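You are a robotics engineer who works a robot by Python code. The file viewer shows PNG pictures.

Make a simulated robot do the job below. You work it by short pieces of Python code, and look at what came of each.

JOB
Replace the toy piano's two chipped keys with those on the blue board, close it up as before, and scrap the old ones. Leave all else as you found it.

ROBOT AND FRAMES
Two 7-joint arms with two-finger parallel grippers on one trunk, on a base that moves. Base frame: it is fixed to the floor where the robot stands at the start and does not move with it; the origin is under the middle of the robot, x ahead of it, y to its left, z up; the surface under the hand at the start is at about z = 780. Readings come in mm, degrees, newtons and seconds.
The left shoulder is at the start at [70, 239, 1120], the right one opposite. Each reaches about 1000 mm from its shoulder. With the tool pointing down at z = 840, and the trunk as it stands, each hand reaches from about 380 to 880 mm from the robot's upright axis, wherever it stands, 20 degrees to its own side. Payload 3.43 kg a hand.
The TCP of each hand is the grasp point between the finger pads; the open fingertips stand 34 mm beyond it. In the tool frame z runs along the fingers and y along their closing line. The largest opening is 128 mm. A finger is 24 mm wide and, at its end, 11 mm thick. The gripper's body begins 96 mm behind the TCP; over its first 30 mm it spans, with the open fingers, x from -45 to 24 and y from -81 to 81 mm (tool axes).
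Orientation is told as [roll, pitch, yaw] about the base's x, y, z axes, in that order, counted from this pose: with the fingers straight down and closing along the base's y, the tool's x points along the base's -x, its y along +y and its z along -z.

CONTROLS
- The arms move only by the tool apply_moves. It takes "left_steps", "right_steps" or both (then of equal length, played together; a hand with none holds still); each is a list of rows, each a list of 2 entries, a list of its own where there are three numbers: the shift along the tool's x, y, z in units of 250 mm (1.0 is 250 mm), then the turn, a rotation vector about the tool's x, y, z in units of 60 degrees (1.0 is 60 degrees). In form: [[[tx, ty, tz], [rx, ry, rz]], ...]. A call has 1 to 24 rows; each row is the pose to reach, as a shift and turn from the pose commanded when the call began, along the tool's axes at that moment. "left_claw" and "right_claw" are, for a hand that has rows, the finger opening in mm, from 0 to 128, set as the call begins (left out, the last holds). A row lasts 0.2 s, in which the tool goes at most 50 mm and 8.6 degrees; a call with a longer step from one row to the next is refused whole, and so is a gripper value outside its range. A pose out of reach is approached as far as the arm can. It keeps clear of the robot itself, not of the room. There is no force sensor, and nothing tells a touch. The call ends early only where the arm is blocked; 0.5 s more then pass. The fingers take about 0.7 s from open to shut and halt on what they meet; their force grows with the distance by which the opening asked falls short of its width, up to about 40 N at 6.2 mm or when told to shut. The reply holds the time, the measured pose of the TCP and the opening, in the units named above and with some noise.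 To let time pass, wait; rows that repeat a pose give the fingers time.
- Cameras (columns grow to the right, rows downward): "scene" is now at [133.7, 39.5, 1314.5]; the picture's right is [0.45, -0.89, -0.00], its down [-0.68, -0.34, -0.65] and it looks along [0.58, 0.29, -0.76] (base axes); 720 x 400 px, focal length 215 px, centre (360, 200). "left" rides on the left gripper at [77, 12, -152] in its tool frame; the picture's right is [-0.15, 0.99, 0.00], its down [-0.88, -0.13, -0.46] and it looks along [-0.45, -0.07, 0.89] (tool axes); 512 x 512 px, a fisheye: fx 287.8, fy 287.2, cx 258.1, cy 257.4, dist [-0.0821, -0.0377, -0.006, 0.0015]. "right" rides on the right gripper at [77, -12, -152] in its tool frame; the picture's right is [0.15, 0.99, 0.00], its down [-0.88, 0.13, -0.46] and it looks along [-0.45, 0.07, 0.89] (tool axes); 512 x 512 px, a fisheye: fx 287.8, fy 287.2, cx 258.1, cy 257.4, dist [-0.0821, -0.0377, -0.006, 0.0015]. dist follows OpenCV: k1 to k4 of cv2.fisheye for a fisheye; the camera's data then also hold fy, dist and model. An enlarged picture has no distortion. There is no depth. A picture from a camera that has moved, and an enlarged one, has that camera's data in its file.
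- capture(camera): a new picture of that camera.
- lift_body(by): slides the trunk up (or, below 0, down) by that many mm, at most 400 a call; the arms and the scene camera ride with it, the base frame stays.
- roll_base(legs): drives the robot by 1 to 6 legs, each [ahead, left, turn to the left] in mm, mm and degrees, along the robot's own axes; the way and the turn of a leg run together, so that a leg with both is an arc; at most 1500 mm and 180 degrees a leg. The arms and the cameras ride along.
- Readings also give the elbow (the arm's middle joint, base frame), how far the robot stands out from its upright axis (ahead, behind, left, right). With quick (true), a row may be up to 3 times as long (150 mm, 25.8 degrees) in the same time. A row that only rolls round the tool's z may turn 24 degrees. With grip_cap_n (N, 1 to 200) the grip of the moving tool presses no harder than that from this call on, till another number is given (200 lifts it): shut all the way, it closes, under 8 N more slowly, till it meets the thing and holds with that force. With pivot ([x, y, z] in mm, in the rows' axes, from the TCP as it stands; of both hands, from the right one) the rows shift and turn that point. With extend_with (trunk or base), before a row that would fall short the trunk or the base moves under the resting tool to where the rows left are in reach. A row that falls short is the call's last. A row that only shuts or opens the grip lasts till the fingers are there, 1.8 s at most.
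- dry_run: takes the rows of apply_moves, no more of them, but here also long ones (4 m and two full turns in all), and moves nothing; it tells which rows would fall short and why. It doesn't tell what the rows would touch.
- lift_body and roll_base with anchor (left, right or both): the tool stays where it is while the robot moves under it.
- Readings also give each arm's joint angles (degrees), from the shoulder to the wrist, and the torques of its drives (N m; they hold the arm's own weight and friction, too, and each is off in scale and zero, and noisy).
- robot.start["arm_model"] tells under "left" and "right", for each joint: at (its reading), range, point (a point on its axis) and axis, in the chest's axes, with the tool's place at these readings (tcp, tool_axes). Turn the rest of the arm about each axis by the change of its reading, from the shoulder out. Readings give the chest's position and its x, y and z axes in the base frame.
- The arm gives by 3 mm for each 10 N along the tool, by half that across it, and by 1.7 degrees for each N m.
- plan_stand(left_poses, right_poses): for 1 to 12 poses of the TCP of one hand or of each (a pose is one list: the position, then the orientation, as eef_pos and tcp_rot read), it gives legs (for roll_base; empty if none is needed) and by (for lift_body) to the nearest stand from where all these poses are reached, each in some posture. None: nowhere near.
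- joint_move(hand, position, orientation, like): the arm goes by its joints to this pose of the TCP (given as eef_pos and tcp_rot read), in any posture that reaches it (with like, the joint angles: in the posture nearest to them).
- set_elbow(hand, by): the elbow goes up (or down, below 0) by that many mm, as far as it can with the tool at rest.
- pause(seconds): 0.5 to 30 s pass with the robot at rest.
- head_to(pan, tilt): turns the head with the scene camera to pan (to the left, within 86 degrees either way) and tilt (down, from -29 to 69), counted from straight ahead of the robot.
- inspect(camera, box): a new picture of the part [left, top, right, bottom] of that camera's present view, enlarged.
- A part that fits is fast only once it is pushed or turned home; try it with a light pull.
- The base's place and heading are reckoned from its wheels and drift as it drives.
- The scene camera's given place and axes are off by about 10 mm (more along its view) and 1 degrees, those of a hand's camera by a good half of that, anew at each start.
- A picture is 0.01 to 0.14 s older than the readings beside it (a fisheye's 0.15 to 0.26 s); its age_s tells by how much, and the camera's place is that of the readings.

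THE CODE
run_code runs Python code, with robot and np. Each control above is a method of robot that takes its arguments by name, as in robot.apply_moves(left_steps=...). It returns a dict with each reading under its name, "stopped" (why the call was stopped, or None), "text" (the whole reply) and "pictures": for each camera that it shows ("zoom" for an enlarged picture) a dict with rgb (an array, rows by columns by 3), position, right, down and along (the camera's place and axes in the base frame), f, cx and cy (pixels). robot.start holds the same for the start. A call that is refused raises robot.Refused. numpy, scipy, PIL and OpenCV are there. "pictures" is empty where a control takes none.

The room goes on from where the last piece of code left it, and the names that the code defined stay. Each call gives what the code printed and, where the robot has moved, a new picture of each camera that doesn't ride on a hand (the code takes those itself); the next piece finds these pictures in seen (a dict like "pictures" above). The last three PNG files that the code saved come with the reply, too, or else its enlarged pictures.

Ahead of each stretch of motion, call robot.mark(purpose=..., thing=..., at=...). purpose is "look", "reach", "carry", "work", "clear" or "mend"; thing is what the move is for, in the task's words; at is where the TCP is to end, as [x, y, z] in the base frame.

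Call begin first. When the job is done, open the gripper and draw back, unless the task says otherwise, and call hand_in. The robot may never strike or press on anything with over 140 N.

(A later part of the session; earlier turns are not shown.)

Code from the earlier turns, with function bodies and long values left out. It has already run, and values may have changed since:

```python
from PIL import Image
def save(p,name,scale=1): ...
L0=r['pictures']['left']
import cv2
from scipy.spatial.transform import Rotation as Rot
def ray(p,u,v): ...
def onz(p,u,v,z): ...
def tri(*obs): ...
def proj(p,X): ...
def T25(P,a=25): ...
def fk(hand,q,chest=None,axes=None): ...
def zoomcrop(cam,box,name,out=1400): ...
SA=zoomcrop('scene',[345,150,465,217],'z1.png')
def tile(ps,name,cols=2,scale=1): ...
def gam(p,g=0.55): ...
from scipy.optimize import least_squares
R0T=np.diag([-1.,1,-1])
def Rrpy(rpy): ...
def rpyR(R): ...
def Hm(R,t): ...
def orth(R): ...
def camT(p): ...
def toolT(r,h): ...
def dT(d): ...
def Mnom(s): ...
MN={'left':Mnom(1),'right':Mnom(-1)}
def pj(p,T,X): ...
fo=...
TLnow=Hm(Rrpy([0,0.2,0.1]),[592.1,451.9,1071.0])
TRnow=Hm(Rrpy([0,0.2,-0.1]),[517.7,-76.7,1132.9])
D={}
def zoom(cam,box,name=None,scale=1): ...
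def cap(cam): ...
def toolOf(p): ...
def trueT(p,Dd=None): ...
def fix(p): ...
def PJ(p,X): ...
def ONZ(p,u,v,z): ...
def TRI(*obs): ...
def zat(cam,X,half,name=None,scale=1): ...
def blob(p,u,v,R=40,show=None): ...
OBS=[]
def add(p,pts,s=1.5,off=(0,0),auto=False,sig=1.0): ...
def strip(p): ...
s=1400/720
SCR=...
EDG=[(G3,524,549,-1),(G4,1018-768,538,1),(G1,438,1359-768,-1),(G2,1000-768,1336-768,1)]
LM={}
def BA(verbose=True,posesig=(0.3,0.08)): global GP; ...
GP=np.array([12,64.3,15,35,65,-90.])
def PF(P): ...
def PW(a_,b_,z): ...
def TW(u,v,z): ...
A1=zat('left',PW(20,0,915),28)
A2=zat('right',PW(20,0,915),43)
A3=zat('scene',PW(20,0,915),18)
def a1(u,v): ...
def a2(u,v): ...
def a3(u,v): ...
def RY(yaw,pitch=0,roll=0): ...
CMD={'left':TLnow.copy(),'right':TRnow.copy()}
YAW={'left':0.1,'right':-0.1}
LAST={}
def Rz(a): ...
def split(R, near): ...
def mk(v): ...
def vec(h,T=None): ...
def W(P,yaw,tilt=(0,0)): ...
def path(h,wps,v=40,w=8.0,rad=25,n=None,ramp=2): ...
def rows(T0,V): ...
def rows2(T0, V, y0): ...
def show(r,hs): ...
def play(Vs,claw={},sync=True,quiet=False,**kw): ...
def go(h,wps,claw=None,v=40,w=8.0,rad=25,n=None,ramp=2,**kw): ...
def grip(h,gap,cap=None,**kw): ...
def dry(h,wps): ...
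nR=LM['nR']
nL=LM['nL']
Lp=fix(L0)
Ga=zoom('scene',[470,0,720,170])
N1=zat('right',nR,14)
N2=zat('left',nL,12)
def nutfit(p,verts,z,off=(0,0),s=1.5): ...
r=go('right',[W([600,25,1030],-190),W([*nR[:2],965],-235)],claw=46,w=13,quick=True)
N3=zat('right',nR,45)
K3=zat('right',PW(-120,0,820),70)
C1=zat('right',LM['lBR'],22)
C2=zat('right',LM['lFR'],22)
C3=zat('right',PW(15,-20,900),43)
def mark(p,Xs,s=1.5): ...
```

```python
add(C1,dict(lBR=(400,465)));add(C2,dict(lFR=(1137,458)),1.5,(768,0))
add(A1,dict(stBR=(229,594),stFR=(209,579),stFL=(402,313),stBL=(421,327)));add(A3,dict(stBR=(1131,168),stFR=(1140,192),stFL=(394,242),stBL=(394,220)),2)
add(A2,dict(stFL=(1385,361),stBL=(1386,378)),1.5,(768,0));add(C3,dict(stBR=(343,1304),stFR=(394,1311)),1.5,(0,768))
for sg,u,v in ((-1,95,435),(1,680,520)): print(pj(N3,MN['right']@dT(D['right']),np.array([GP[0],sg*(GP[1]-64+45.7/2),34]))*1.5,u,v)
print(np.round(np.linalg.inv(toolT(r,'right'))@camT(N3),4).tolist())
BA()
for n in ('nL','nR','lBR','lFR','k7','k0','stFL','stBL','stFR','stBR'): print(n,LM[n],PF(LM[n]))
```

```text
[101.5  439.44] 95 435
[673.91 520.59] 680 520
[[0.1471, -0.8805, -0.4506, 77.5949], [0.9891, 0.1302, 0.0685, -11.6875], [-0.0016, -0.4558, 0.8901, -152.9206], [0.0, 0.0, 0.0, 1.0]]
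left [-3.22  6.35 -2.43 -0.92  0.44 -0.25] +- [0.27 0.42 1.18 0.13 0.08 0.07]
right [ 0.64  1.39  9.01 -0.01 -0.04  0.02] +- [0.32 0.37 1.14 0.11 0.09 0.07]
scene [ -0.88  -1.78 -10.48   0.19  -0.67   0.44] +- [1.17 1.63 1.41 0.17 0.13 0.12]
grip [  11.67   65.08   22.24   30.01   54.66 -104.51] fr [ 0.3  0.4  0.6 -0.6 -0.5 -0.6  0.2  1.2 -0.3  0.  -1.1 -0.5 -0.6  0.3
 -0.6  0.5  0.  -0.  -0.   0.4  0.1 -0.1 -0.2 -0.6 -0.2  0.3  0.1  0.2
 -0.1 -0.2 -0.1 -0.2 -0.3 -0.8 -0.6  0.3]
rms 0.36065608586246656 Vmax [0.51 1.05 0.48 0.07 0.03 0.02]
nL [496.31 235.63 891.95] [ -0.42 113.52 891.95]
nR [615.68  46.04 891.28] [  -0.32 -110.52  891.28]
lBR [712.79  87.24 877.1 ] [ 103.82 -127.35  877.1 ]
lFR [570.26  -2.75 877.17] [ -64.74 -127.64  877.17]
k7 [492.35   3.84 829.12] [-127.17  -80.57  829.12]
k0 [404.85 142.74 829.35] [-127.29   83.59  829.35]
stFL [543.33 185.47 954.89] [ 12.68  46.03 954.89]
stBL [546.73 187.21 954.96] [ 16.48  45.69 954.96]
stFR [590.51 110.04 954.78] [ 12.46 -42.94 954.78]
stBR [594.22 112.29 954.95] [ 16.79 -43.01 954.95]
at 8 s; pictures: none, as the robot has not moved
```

```python
print(r['text'])
FO2=[(N3,95/1.5,435/1.5,12,-1,45.7),(N3,680/1.5,520/1.5,12,1,45.7)]
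DIST=[('k0','k7',164.5,0.15)]
VW={}
def vkey(p): return (p['cam'],)+tuple(np.round(p['position'],1))
def BA(verbose=True,posesig=(1.2,0.12)):
    global GP
    names=sorted({o[3] for o in OBS});names=[n for n in names if len({tuple(np.round(o[0]['position']/8)) for o in OBS if o[3]==n})>1]
    ob=[o for o in OBS if o[3] in names]
    views=sorted({vkey(o[0]) for o in ob})
    X0=[LM[n] if n in LM else TRI(*[(o[0],o[1],o[2]) for o in ob if o[3]==n])[0] for n in names]
    cams=['left','right','scene'];ni=np.array([names.index(o[3]) for o in ob]);vi=np.array([views.index(vkey(o[0])) for o in ob])
    Tb=[None]*len(views)
    for o,k in zip(ob,vi): Tb[k]=camT(o[0]) if o[0]['cam']=='scene' else toolOf(o[0])
    F=np.array([[o[0]['f'],o[0]['cx'],o[0]['cy'],o[1],o[2],o[4]] for o in ob]);nv=len(views)
    x0=np.r_[D['left'],D['right'],D['scene'],GP,np.ravel([VW.get(v,np.zeros(6)) for v in views]),np.ravel(X0)]
    def res(x,parts=False):
        Dd={c:x[6*i:6*i+6] for i,c in enumerate(cams)};g=x[18:24];V=x[24:24+6*nv].reshape(-1,6);X=x[24+6*nv:].reshape(-1,3)
        Mt={c:(MN[c]@dT(Dd[c]) if c!='scene' else dT(Dd[c])) for c in cams}
        Ti=np.array([np.linalg.inv(Tb[k]@dT(V[k])@Mt[views[k][0]]) for k in range(nv)])
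        c=np.einsum('nij,nj->ni',Ti[vi,:3,:3],X[ni])+Ti[vi,:3,3]
        e=np.c_[F[:,1]+F[:,0]*c[:,0]/c[:,2]-F[:,3],F[:,2]+F[:,0]*c[:,1]/c[:,2]-F[:,4]]
        fr=[]
        for h in fo:
            for p,u,v,P in fo[h]: fr+=list((pj(p,Mt[h],np.array([np.sign(P[0])*g[0],np.sign(P[1])*g[1],34.]))-np.array([u,v])/1.5)/2.0)
        for p,u,v,sx,sy,gap in FO2: fr+=list((pj(p,Mt[p['cam']],np.array([np.sign(sx)*g[0],sy*(g[1]-64+gap/2),34.]))-np.array([u,v]))/2.0)
        for p,u,v,sg,k in SCR: fr+=list((pj(p,Mt[p['cam']],np.array([g[2],sg*g[3+k],g[5]]))-np.array([u,v])/1.5)/1.5)
        for p,u,v,sg in EDG:
            a=pj(p,Mt[p['cam']],np.array([-g[0],sg*g[1],34.]));b=pj(p,Mt[p['cam']],np.array([-g[0],sg*g[1],-30.]));t=(b-a)/np.linalg.norm(b-a);w=np.array([u,v])/1.5-a
            fr.append((t[0]*w[1]-t[1]*w[0])/3)
        for a,b,d,sg in DIST: fr.append((np.linalg.norm(X[names.index(a)]-X[names.index(b)])-d)/sg)
        pr=np.r_[x[0:3]/6,x[3:6]/.6,x[6:9]/6,x[9:12]/.6,x[12:15]/10,x[15:18]/1,(g[0]-12)/.7,(g[1]-64.5)/.7,(V[:,:3]/posesig[0]).ravel(),(V[:,3:]/posesig[1]).ravel()]
        if parts: return e,np.array(fr),V,X
        return np.r_[(e/F[:,5:6]).ravel(),fr,pr]
    s_=least_squares(res,x0,loss='soft_l1',f_scale=2.0);e,fr,V,X=res(s_.x,True)
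    for i,c in enumerate(cams): D[c]=s_.x[6*i:6*i+6]
    GP=s_.x[18:24]
    for n,P in zip(names,X): LM[n]=P
    for v,x in zip(views,V): VW[v]=x
    if verbose:
        C=np.sqrt(np.diag(np.linalg.pinv(s_.jac.T@s_.jac)))
        for i,c in enumerate(cams): print(c,D[c],'+-',C[6*i:6*i+6])
        print('grip',GP,'fr',np.round(fr,1));print('rms',np.sqrt((e**2).mean()))
        for v,x in zip(views,V): print('  ',v[0],np.array(v[1:]),x)
        for o,ee in zip(ob,e):
            if np.hypot(*ee)>2.5*max(o[4],.7): print('  out',o[0]['cam'],o[3],ee)
def trueT(p,Dd=None):
    c=p['cam'];V=dT(VW.get(vkey(p),np.zeros(6)))
    if c=='scene': return camT(p)@V@dT(D[c])
    return toolOf(p)@V@MN[c]@dT(D[c])
def trueTool(p): return toolOf(p)@dT(VW.get(vkey(p),np.zeros(6)))
BA()
for n in ('nL','nR','lBR','lFR','k7','k0','bd','od'): print(n,LM[n],PF(LM[n]))
print('tool',trueTool(N3)[:3,3],'nut in tool',np.linalg.inv(trueTool(N3))@np.append(LM['nR'],1))
```

```text
t: 7.7
left_eef_pos: [592.0, 452.5, 1070.9]
left_tcp_rot: [-0.1, 0.3, 0.1]
left_finger_gap: 128.0
left_joint angles: [133.6, -10.1, 126.1, 90.1, -135.9, -70.7, -57.4]
left_joint torques: [24.2, -1.59, -8.19, -4.88, -0.27, 0.03, -0.43]
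left_elbow: [390.4, 190.5, 1399.8]
right_eef_pos: [614.4, 46.2, 967.4]
right_tcp_rot: [0.1, 0.0, 124.9]
right_finger_gap: 45.7
right_joint angles: [124.4, -0.7, -130.0, 83.7, -45.5, 61.9, 114.9]
right_joint torques: [27.03, 3.98, 7.54, -7.14, 0.01, -0.39, -0.31]
right_elbow: [435.6, -209.2, 1343.9]
right joints allow a turn about the tool's z of: [70.0, -300.0]
trunk travel left (down, up): [-600.0, 340.0]
robot x, y, heading: [0.8, 3.0, -0.1]
stands out: [692.0, 299.0, 534.0, 310.0]
chest position: [4.4, 1.6, 1119.2]
chest axes: [[1.0, 0.0, -0.0044], [0.0, 1.0, -0.0008], [0.0044, 0.0008, 1.0]]
head pan, tilt: [26.9, 49.5]
left [-3.41  6.41 -2.6  -0.91  0.49 -0.24] +- [0.3  0.5  0.88 0.14 0.09 0.08]
right [ 0.98  1.5   8.67 -0.01 -0.17  0.03] +- [0.34 0.45 0.85 0.13 0.1  0.08]
scene [ -0.67  -3.38 -10.68  -0.01  -0.68   0.48] +- [1.93 2.26 1.74 0.21 0.17 0.16]
grip [  11.72   65.19   22.93   29.63   53.98 -105.36] fr [ 0.1  0.3  0.4 -0.5 -0.4 -0.8  0.3  1.2  0.2 -0.3 -0.5 -0.6 -0.  -0.2
 -0.1  0.3  0.1  0.8 -0.   0.1 -0.1  0.1  0.   0.5  0.1 -0.1 -0.1 -0.7
  0.2  0.1 -0.1 -0.  -0.3 -0.   0.2  0.1 -0.3 -0.7 -0.6  0.3 -0.1]
rms 0.27582576330565467
   left [ 514.7  463.1 1225.7] [-0.06  0.13 -0.38 -0.03 -0.    0.02]
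   right [ 439.4  -85.6 1286.2] [-0.04  1.4  -0.66  0.01 -0.01 -0.02]
   right [ 668.6  -10.6 1120.3] [ 1.17  0.85  1.31  0.02  0.01 -0.02]
   scene [ 133.5   39.6 1314.2] [-0.01 -0.05 -0.14 -0.   -0.01  0.01]
nL [496.39 235.52 891.28] [ -0.4  113.39 891.28]
nR [615.83  45.53 890.37] [  -0.46 -111.03  890.37]
lBR [713.26  86.85 875.98] [ 104.01 -127.93  875.98]
lFR [570.41  -3.29 876.43] [ -64.9  -128.17  876.43]
k7 [492.44   3.43 828.15] [-127.32  -80.97  828.15]
k0 [404.79 142.62 828.56] [-127.4    83.52  828.56]
bd [499.67 601.26 805.59] [197.1  421.23 805.59]
od [675.42 653.51 805.36] [373.69 371.88 805.36]
tool [615.49  46.94 965.96] nut in tool [ 1.29  0.21 75.59  1.  ]
at 8 s; pictures: none, as the robot has not moved
```

```python
def toolpic(p):
    T=MN[p['cam']]@dT(D[p['cam']]);q=dict(p);q.update(position=T[:3,3],right=T[:3,0],down=T[:3,1],along=T[:3,2]);return q
def ztool(h,X,half):
    p=cap(h);u,v=proj(toolpic(p),X);u=np.clip(u,half,512-half);v=np.clip(v,half,512-half);return zoom(h,[u-half,v-half,u+half,v+half])
def nutcontour(p,seed):
    im=p['rgb'].astype(np.float32);m=((im[...,1]>0.55*im[...,0])&(im[...,2]<0.62*im[...,1])&(im[...,0]>55)).astype(np.uint8)
    m=cv2.morphologyEx(m,cv2.MORPH_OPEN,np.ones((3,3)));cs,_=cv2.findContours(m,cv2.RETR_EXTERNAL,cv2.CHAIN_APPROX_NONE)
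    cs=[c for c in cs if cv2.contourArea(c)>1500];c=max(cs,key=lambda c:cv2.pointPolygonTest(c,tuple(map(float,seed)),True));return c[:,0,:]+0.5
def nutpose(p,z0,AF=25.8,x0=(0,0)):
    q=toolpic(p);c=nutcontour(p,proj(q,[*x0,z0]));ds=np.array([ray(q,u,v)[1] for u,v in c[::2]]);o=q['position']
    def res(x):
        P=(o+ds*((x[2]-o[2])/ds[:,2])[:,None])[:,:2]-x[:2];a=np.arctan2(P[:,1],P[:,0])-np.radians(x[3]);a=(a+np.pi/12)%(np.pi/6)-np.pi/12
        return np.hypot(*P.T)*np.cos(a)-AF/2
    best=min((least_squares(res,[*x0,z0,a],loss='cauchy',f_scale=0.1) for a in(-10,0,10)),key=lambda s:s.cost)
    return best.x,np.median(np.abs(best.fun))
print(nutpose(N3,75))
def shift(h,d,dyaw=0):
    x=vec(h);x[:3]+=CMD[h][:3,:3]@np.array(d,float);x[3]+=dyaw;return x
x=shift('right',[1.29,0.21,52]);x[3]=-282.8;x[4:]=0
mid=x.copy();mid[2]+=18
r=go('right',[mid,x],v=20,rad=10)
N4=ztool('right',[0,0,24],43);print(nutpose(N4,24));save(N4,'z1.png',1.5);zat('scene',LM['nR'],14,'z2.png',2)
```

```text
(array([  0.73,   0.25,  76.53, -12.44]), np.float64(0.036482155246618575))
right rows 9 err [ 3.71  0.53 -0.8   0.1  -0.12 -0.08]
right pos [618.6  45.5 914.6] PF [   1.87 -112.53] yaw -282.7 tilt [-0.12 -0.08] gap 45.7 
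   j [123.4, -4.7, -137.9, 84.7, -41.4, 53.3, 159.9] elb [437.3, -184.6, 1332.7] 
   tq [26.13, 3.5, 6.38, -7.75, 0.11, -0.42, -0.35]
t 10.0 chest [5.8, 0.9, 1119.5] stopped None
(array([-0.05,  1.06, 24.66,  0.58]), np.float64(0.05150616615883852))
at 10 s; pictures: scene, z1.png, z2.png
```

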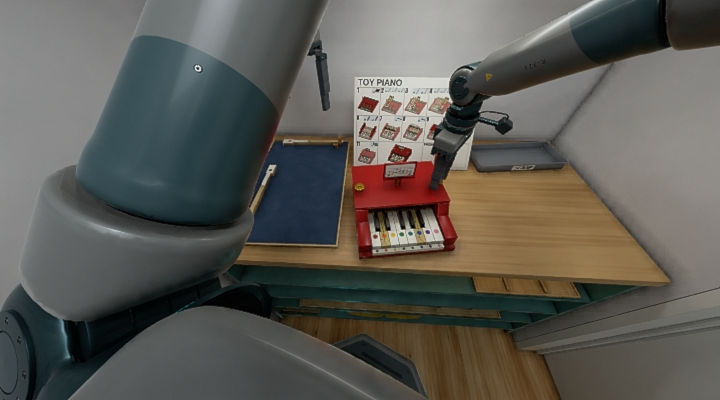

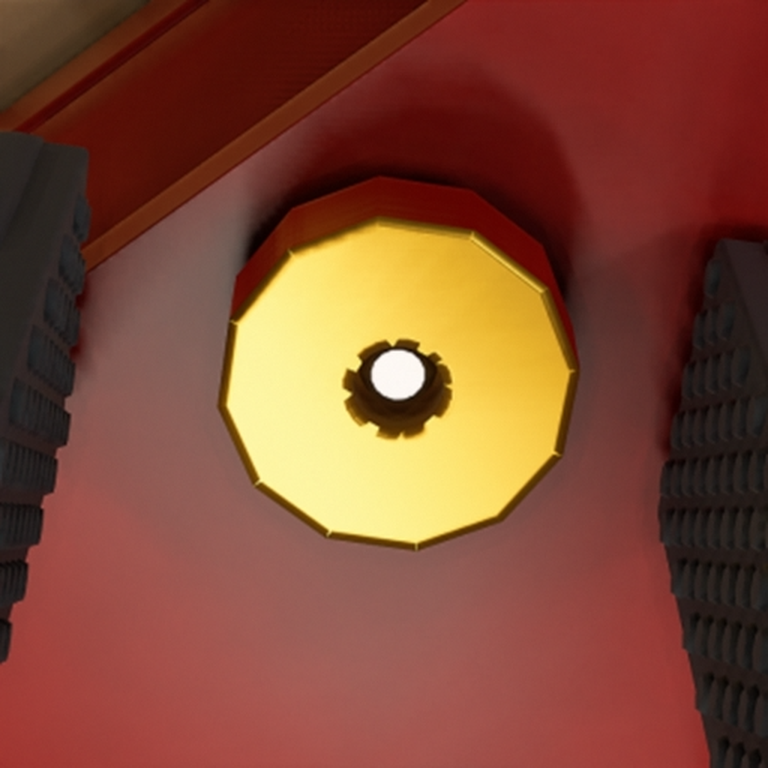

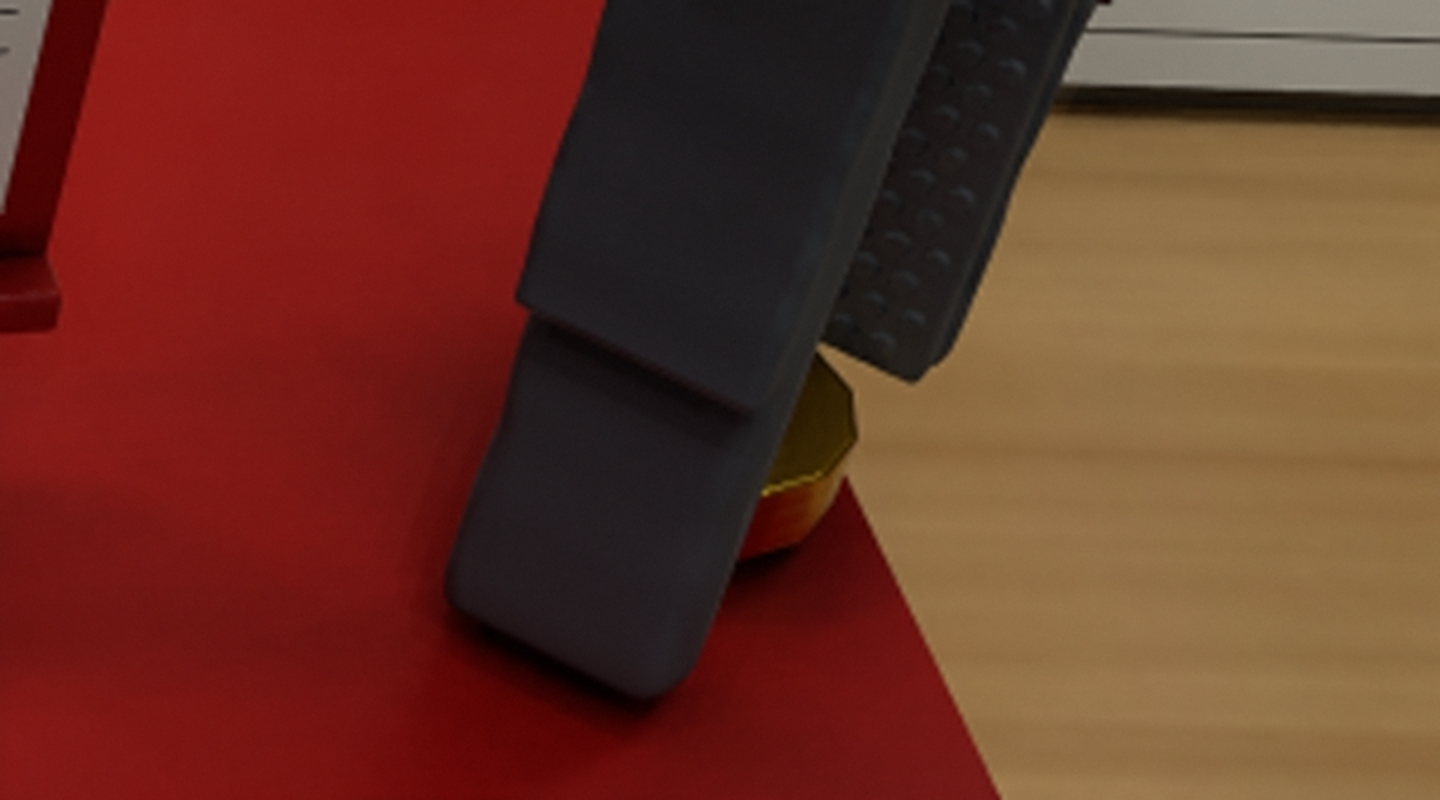

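```python
print('cam-based tool',vec('right',toolOf(N4)))
# anchor the commanded pose on the nut instead of on the noisy reading
PO=(LM['nL']+LM['nR'])/2;d_=LM['nL']-LM['nR'];PA=np.degrees(np.arctan2(d_[1],d_[0]))-90;print(PO,PA)
def anchor(h,Xw,Xt,yaw=None,tilt=None):
    x=vec(h)
    if yaw is not None: x[3]=yaw
    if tilt is not None: x[4:]=tilt
    T=mk(x);T[:3,3]=np.array(Xw)-T[:3,:3]@np.array(Xt);print('anchor shift',T[:3,3]-CMD[h][:3,3]);CMD[h]=T
anchor('right',LM['nR'],[-0.05,1.06,24.66],yaw=-282.8,tilt=[0,0])
_play=play
def play(Vs,claw={},sync=False,**kw): return _play(Vs,claw,sync=sync,**kw)
robot.mark(purpose='work',thing="unscrew the right nut",at=[*map(float,LM['nR'][:2]),913])
x=W([*LM['nR'][:2],LM['nR'][2]+22.7],-282.8)
r=play({'right':x[None]},{'right':0},grip_cap_n=40)
N5=ztool('right',[0,0,24],43);print(nutpose(N5,23));save(N5,'z1.png',1.5)
```

```text
cam-based tool [ 619.2    46.61  914.36 -282.76   -0.14    0.03]
[556.11 140.53 890.82] 32.15543434770683
anchor shift [-1.75 -0.25  0.43]
right rows 1 err [ 0.57 -1.03  0.13  0.2  -0.09 -0.39]
right pos [616.4  44.5 913.2] PF [  -0.07 -113.39] yaw -282.6 tilt [-0.09 -0.39] gap 25.7 
   j [123.6, -4.7, -138.0, 85.3, -41.5, 52.7, 160.3] elb [439.3, -184.5, 1336.4] 
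   tq [24.83, 4.37, 5.25, -5.97, -0.05, 0.33, -0.43]
t 10.9 chest [5.6, 1.3, 1119.5] stopped None
(array([ 0.15, -0.13, 23.45, -0.11]), np.float64(0.0942992045945763))
at 11 s; pictures: scene, z1.png
```

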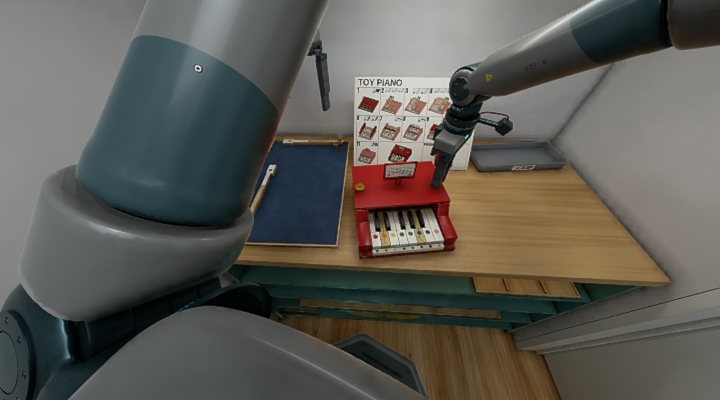

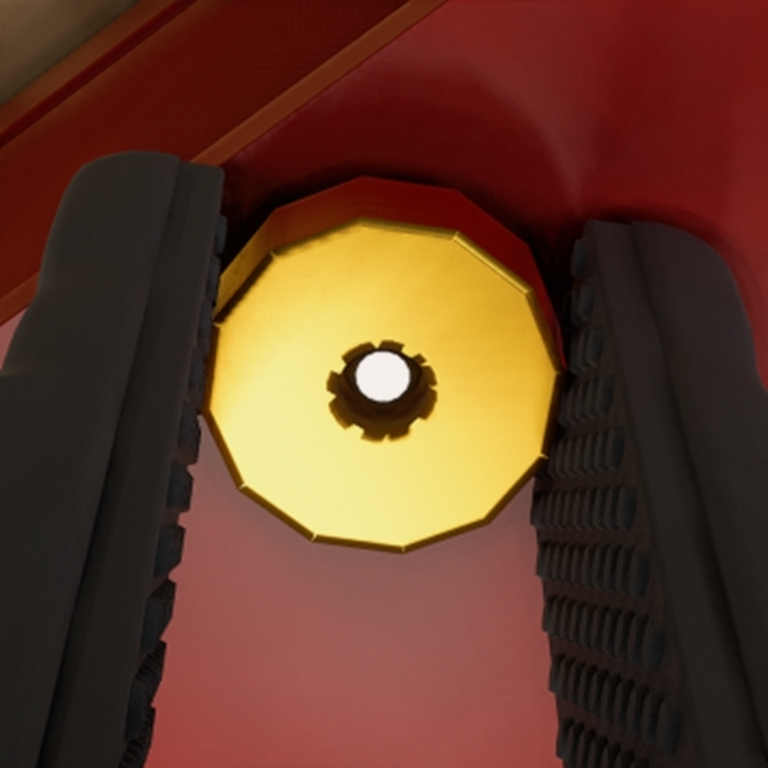

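```python
def sceneref(names=('k0','k2','k3','k4','k6','k7')):
    p=zoom('scene',[345,195,465,262]);out=[]
    for n in names:
        u,v=PJ(p,LM[n]);b=blob(p,u,v)
        if b: out.append(PF(ONZ(p,b[0],b[1],LM[n][2]))[:2]-PF(LM[n])[:2])
    return np.array(out)
print(sceneref().T)
def turn(h,dyaw,dz=0,claw=None,w=20,**kw):
    x=vec(h);x[3]+=dyaw;x[2]+=dz
    return go(h,[x],w=w,claw=claw,**kw)
r=turn('right',40,w=12)
print(sceneref().T)
N6=ztool('right',[0,0,24],43);print(nutpose(N6,23));save(N6,'z1.png',1.5)
```

```text
[[-0.04 -0.05 -0.02 -0.03 -0.04 -0.05]
 [-0.2  -0.08 -0.08 -0.1   0.03  0.01]]
right rows 6 err [ 0.57 -1.13  0.23  0.2   0.05 -0.31]
right pos [616.4  44.4 913.3] PF [  -0.12 -113.47] yaw -242.6 tilt [ 0.05 -0.31] gap 25.7 
   j [118.2, 0.5, -128.2, 85.3, -54.0, 59.5, 127.6] elb [454.2, -216.5, 1303.4] 
   tq [25.44, 3.29, 7.09, -5.7, -0.02, 0.43, -0.45]
t 12.7 chest [5.7, 1.1, 1119.3] stopped None
[[ 0.   -0.05 -0.01  0.01 -0.01 -0.04]
 [-0.22 -0.09 -0.12 -0.11  0.    0.06]]
(array([ 0.26, -0.18, 23.21,  0.03]), np.float64(0.08916484774715272))
at 13 s; pictures: scene, z1.png
```

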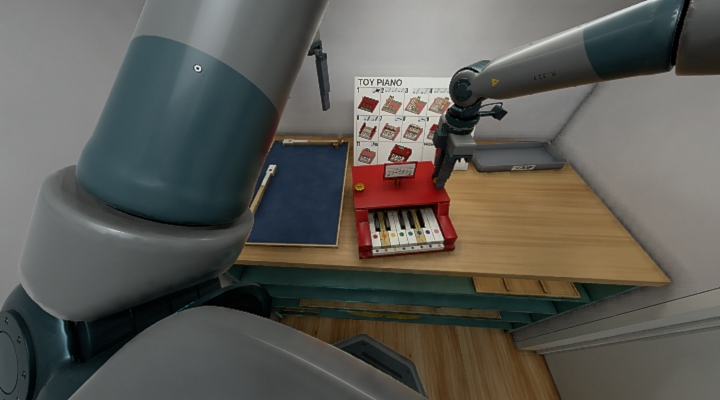

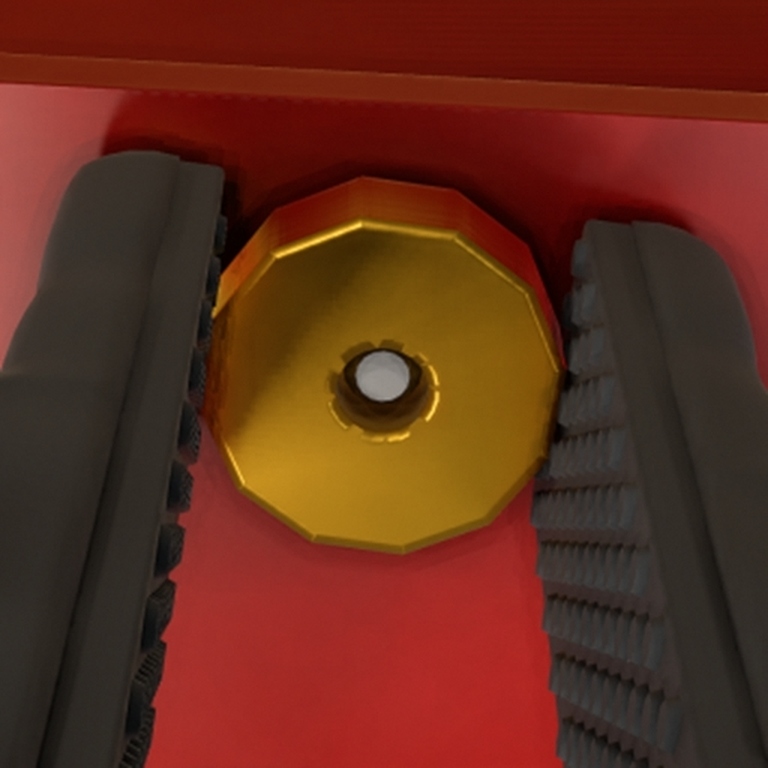

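```python
r=turn('right',290,dz=1.2,w=22)
print(sceneref().T)
N7=ztool('right',[0,0,24],43);print(nutpose(N7,23));tile([N6,N7],'z1.png',scale=1.5);zat('scene',LM['nR'],14,'z2.png',2);print(r['text'])
```

```text
right rows 15 err [-0.63  0.17  0.13  0.2   0.36 -0.06]
right pos [615.2  45.7 914.4] PF [  -0.44 -111.73] yaw 47.4 tilt [ 0.36 -0.06] gap 25.7 
   j [98.7, 8.8, -97.8, 85.3, -81.2, 83.9, -152.1] elb [491.7, -273.9, 1181.2] 
   tq [26.57, -0.76, 9.85, -2.76, 0.27, 0.37, -0.44]
t 16.3 chest [5.0, 1.1, 1120.3] stopped None
[[-0.03 -0.07 -0.05 -0.07 -0.04 -0.07]
 [-0.18 -0.09 -0.11 -0.1   0.01  0.07]]
(array([-0.22, -0.02, 24.49, -0.14]), np.float64(0.11204137262241787))
t: 16.3
left_eef_pos: [592.1, 452.4, 1070.9]
left_tcp_rot: [-0.1, 0.3, 0.1]
left_finger_gap: 128.0
left_joint angles: [133.5, -10.1, 126.2, 90.3, -135.8, -70.4, -57.6]
left_joint torques: [23.54, -1.26, -8.7, -5.44, -0.19, -0.08, -0.37]
left_elbow: [389.4, 187.9, 1401.8]
right_eef_pos: [615.2, 45.7, 914.4]
right_tcp_rot: [0.2, -0.3, 47.4]
right_finger_gap: 25.7
right_joint angles: [98.7, 8.8, -97.8, 85.3, -81.2, 83.9, -152.1]
right_joint torques: [26.57, -0.76, 9.85, -2.76, 0.27, 0.37, -0.44]
right_elbow: [491.7, -273.9, 1181.2]
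right joints allow a turn about the tool's z of: [350.0, -20.0]
trunk travel left (down, up): [-600.0, 340.0]
robot x, y, heading: [0.8, 3.0, -0.1]
stands out: [680.0, 299.0, 534.0, 342.0]
chest position: [5.0, 1.1, 1120.3]
chest axes: [[1.0, -0.0001, -0.0048], [0.0001, 1.0, -0.0008], [0.0048, 0.0008, 1.0]]
head pan, tilt: [26.9, 49.5]
at 16 s; pictures: scene, z1.png, z2.png
```

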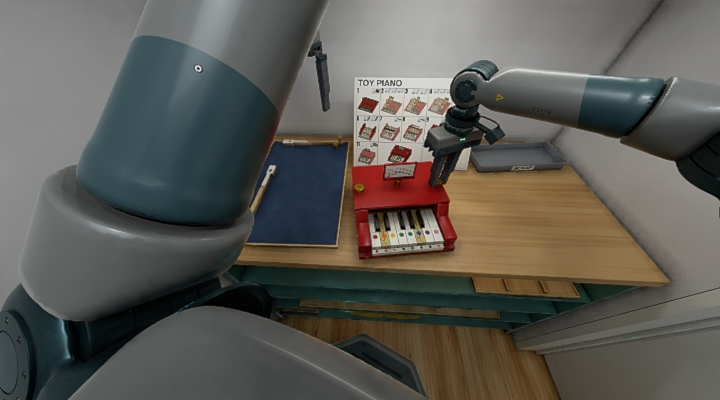

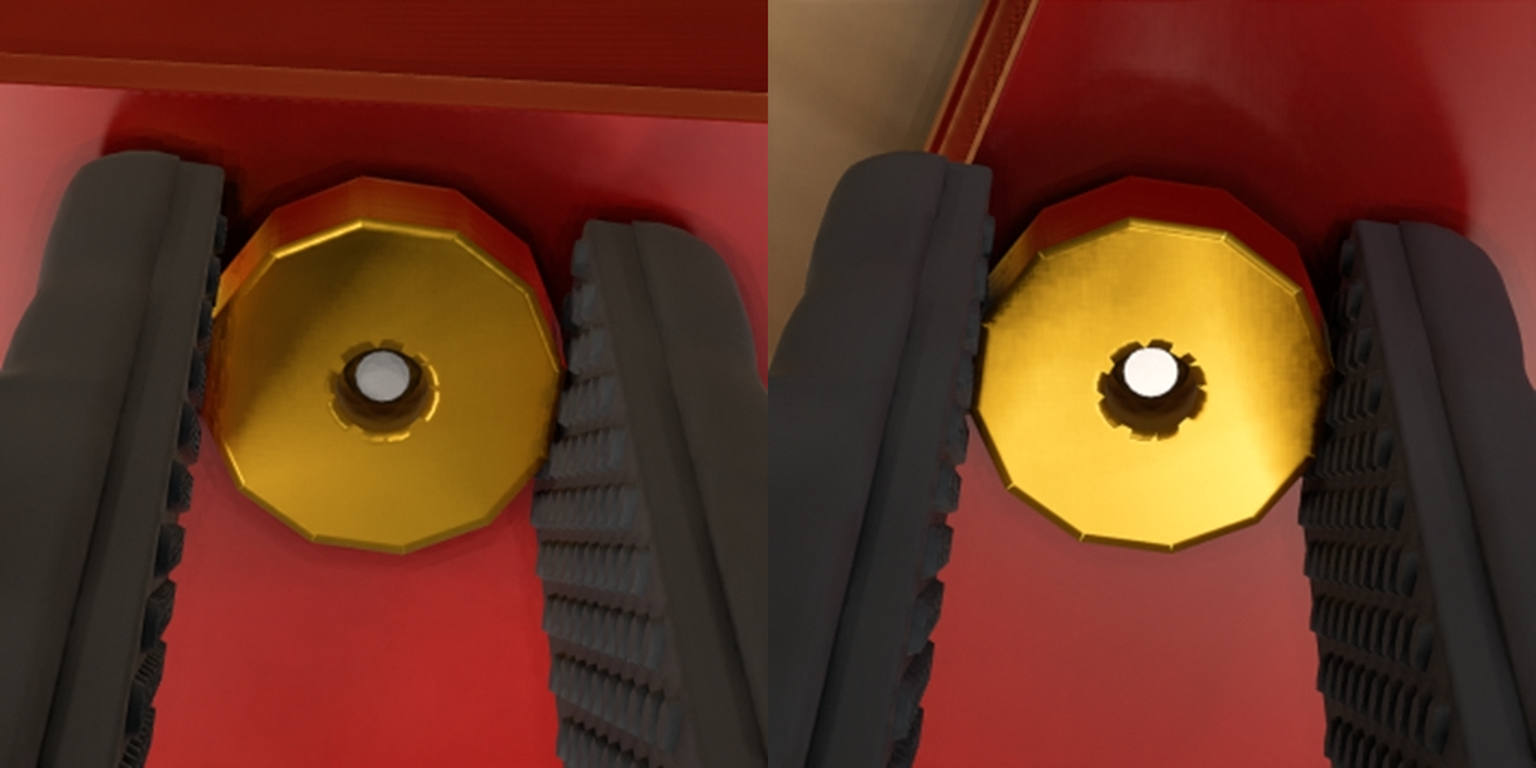

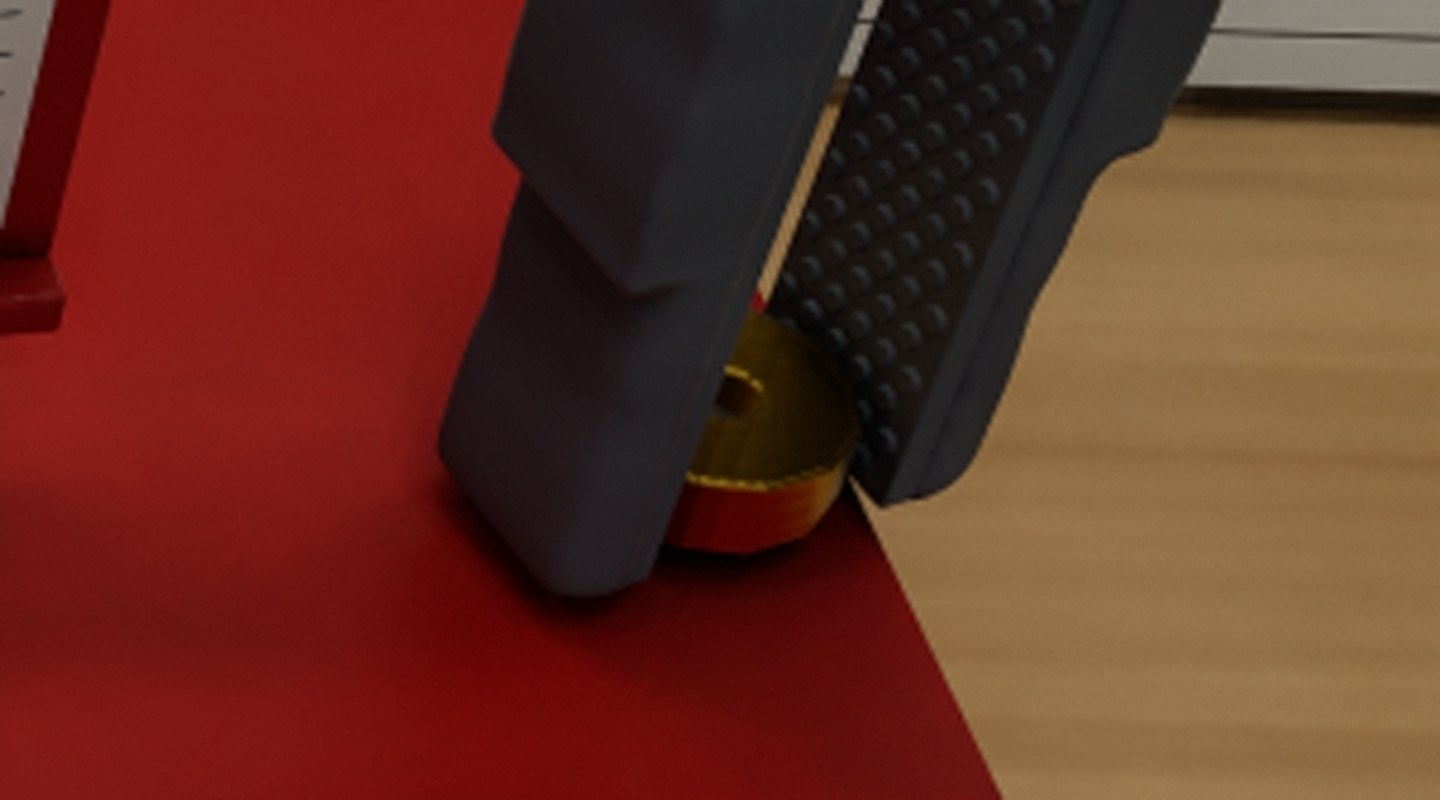

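```python
def studz(p):
    im=p['rgb'].astype(np.float32);m=((im[...,2]>0.7*im[...,0])&(im[...,2]>45)).astype(np.uint8)
    q=toolpic(p);u,v=proj(q,[0,0,27]);M=np.zeros_like(m);cv2.circle(M,(int(u),int(v)),48,1,-1);m*=M
    n,lab,st,ce=cv2.connectedComponentsWithStats(m)
    if n<2: return None
    k=1+np.argmax(st[1:,4]);o,d=ray(q,*(ce[k]+.5));t=-o[0]/d[0];return np.round(o+d*t,2),st[k,4]
for p in (N5,N6,N7): print(studz(p))
r=turn('right',0,dz=2.5)
N8=ztool('right',[0,0,24],43);print(studz(N8));tile([N7,N8],'z1.png',scale=1.5);print(sceneref().T)
```

```text
(array([ 0.  , -0.07, 26.63]), np.int32(1011))
(array([ 0.  , -0.09, 26.65]), np.int32(952))
(array([ 0.  , -0.08, 27.39]), np.int32(984))
right rows 1 err [-0.63  0.17 -2.37  0.5   0.29 -0.13]
right pos [615.2  45.7 914.4] PF [  -0.44 -111.73] yaw 47.7 tilt [ 0.29 -0.13] gap 25.7 
   j [98.7, 8.9, -97.8, 85.4, -81.2, 83.9, -152.1] elb [492.0, -269.6, 1179.5] 
   tq [30.13, 0.85, 10.7, -2.53, 0.18, 0.64, -0.38]
t 16.7 chest [5.3, 1.3, 1120.2] stopped None
(array([ 0.  , -0.08, 27.39]), np.int32(984))
[[-0.01 -0.02 -0.01  0.02 -0.02 -0.02]
 [-0.12  0.01 -0.05 -0.    0.05  0.15]]
at 17 s; pictures: scene, z1.png
```

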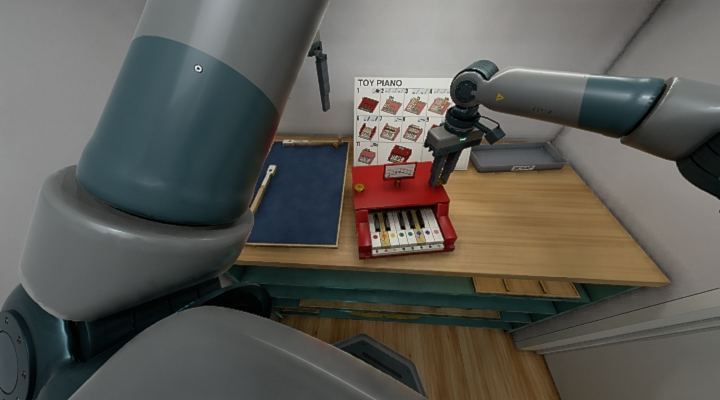

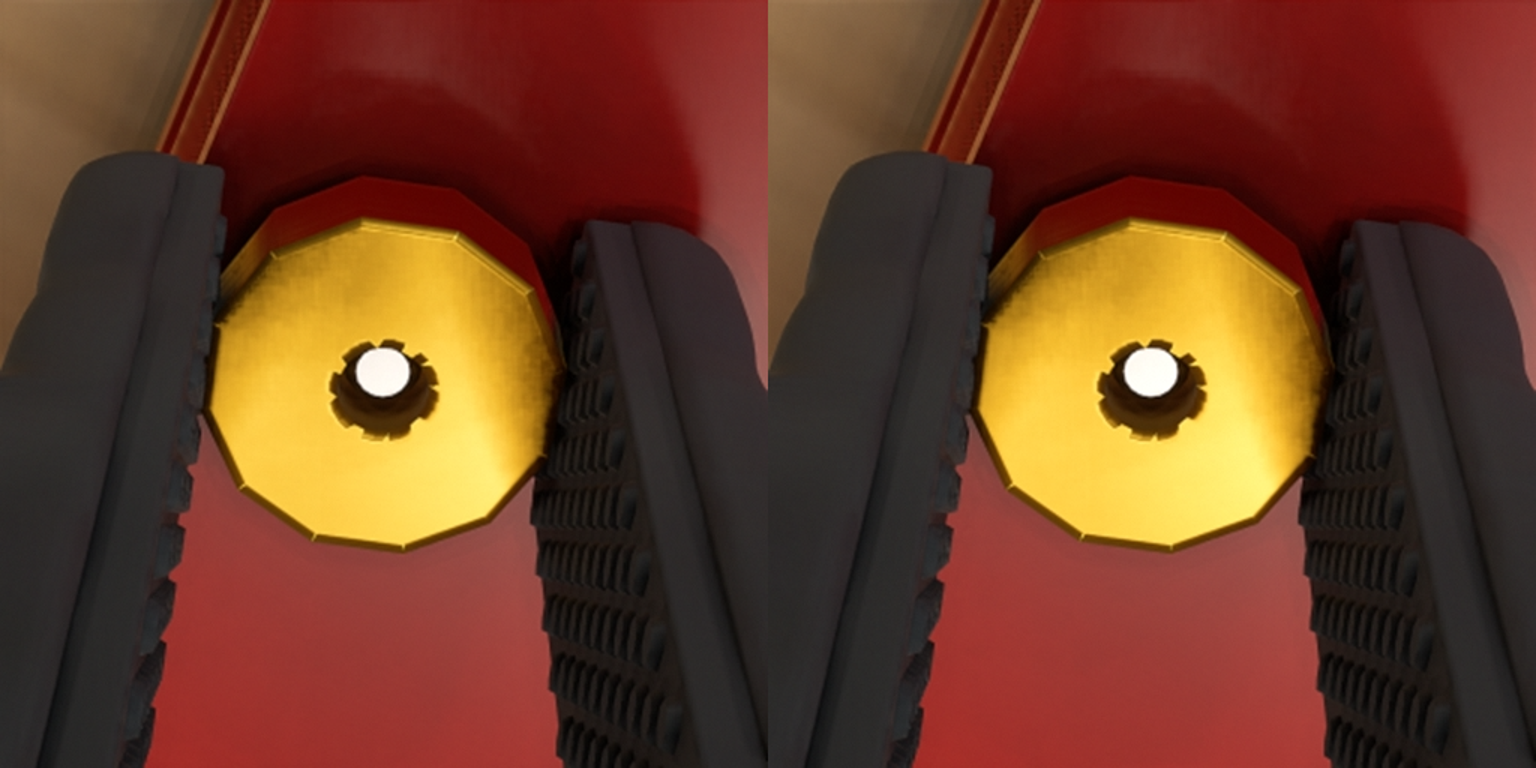

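```python
def stroke(h,ang,ztop,rise,pull=0.0,zt=22.7,open_=36,capn=40):
    # let go, wind back by -ang, grip, turn by ang
    x=vec(h);x[2]=ztop+zt
    play({h:x[None]},{h:open_},quiet=True)
    turn(h,-ang,w=23.5,ramp=1,quiet=True)
    r=grip(h,0,capn,quiet=True);g=r[h+'_finger_gap']
    p=ztool(h,[0,0,24],43);a=studz(p)
    r=turn(h,ang,dz=rise+pull,w=22,ramp=1,quiet=True)
    p2=ztool(h,[0,0,24],43);print('gap',g,r[h+'_finger_gap'],'stud',a,studz(p2),'z',r[h+'_eef_pos'],'cmd',vec(h)[:4],'tq',r[h+'_joint torques'],'j',r[h+'_joint angles'],r['stopped'],r['t'])
    return p,p2
p,p2=stroke('right',330,LM['nR'][2]+0.75,0.75,2.0)
tile([p,p2],'z1.png',scale=1.5);print(sceneref().T)
```

```text
gap 24.7 24.0 stud (array([ 0.  , -0.17, 24.68]), np.int32(992)) (array([ 0.  , -0.09, 26.79]), np.int32(885)) z [617.0, 44.9, 914.0] cmd [615.83  45.53 916.57  47.2 ] tq [30.96, 1.13, 11.53, -3.18, 0.05, 0.79, -0.41] j [99.3, 8.9, -98.2, 85.4, -80.5, 83.7, -152.2] None 25.9
[[ 0.04 -0.04 -0.09 -0.03 -0.1  -0.07]
 [-0.07  0.04  0.01  0.01  0.15  0.18]]
at 26 s; pictures: scene, z1.png
```

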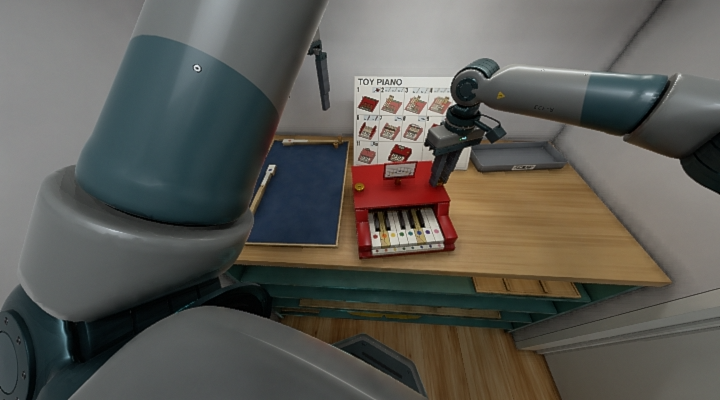

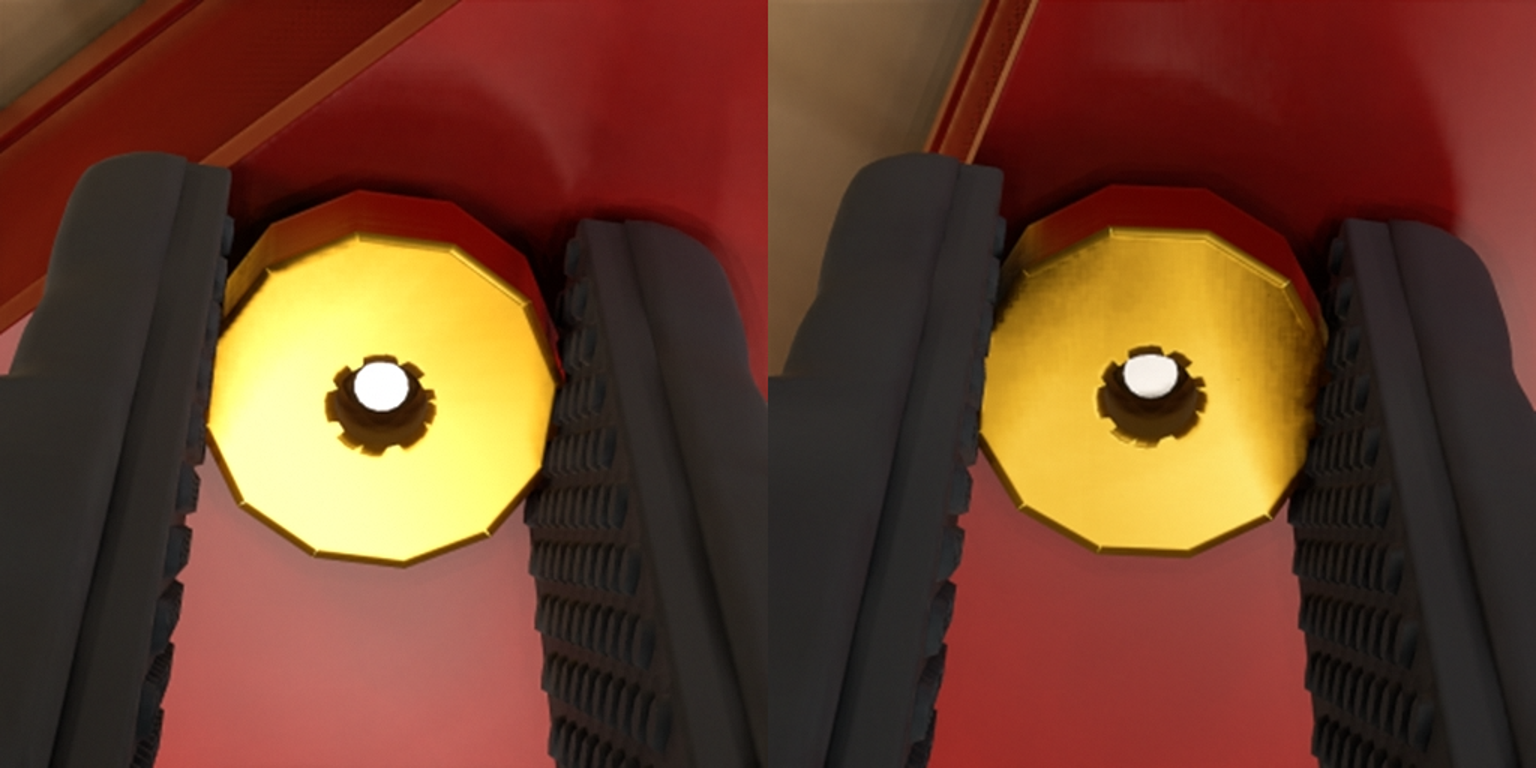

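```python
print(nutpose(p,22),nutpose(p2,22))
q=zat('scene',LM['nR'],11)
im=mark(q,[LM['nR'],LM['nR']+[0,0,-14.3]],2);Image.fromarray(im).save('z1.png')
print(vec('right',toolOf(p)),vec('right',toolOf(p2)),vec('right',toolOf(N5)),vec('right',toolOf(N7)))
```

```text
(array([-1.97,  0.19, 26.49, -1.43]), np.float64(0.260932670515432)) (array([-0.26, -0.08, 23.32, 24.21]), np.float64(0.11678028971774346))
[618.1   47.24 912.68  77.24   0.06  -0.23] [618.74  45.56 914.28  47.61   0.32   0.05] [617.97  47.18 913.14  77.31  -0.12  -0.25] [618.06  46.04 914.32  47.45   0.32  -0.01]
at 26 s; pictures: z1.png
```

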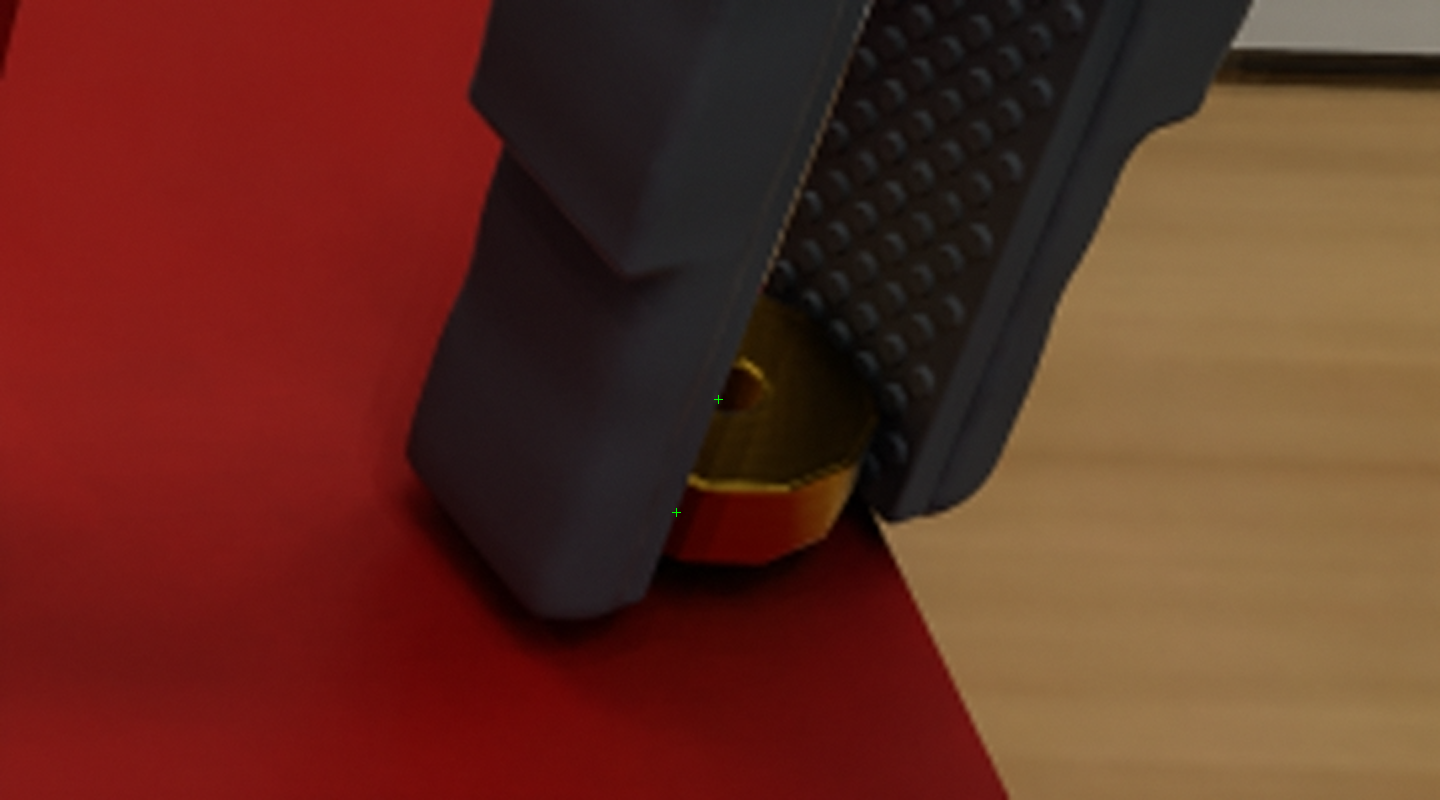

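```python
p,p2=stroke('right',330,LM['nR'][2]+1.7,0.85,2.0,zt=22.0)
tile([p,p2],'z1.png',scale=1.5);print(sceneref().T)
q=zat('scene',LM['nR'],11);Image.fromarray(mark(q,[LM['nR'],LM['nR']+[0,0,-14.3]],2)).save('z2.png')
```

```text
gap 25.5 25.3 stud (array([ 0.  , -0.2 , 24.12]), np.int32(874)) (array([ 0.  , -0.21, 24.91]), np.int32(727)) z [614.9, 45.7, 914.6] cmd [615.83  45.53 916.92  47.2 ] tq [31.7, -0.2, 13.13, -4.1, -0.33, -0.41, -0.4] j [98.4, 8.9, -97.1, 85.3, -81.4, 84.7, -151.9] None 34.9
[[ 0.02 -0.08 -0.12 -0.06 -0.16 -0.15]
 [-0.06  0.05 -0.    0.01  0.11  0.13]]
at 35 s; pictures: scene, z1.png, z2.png
```

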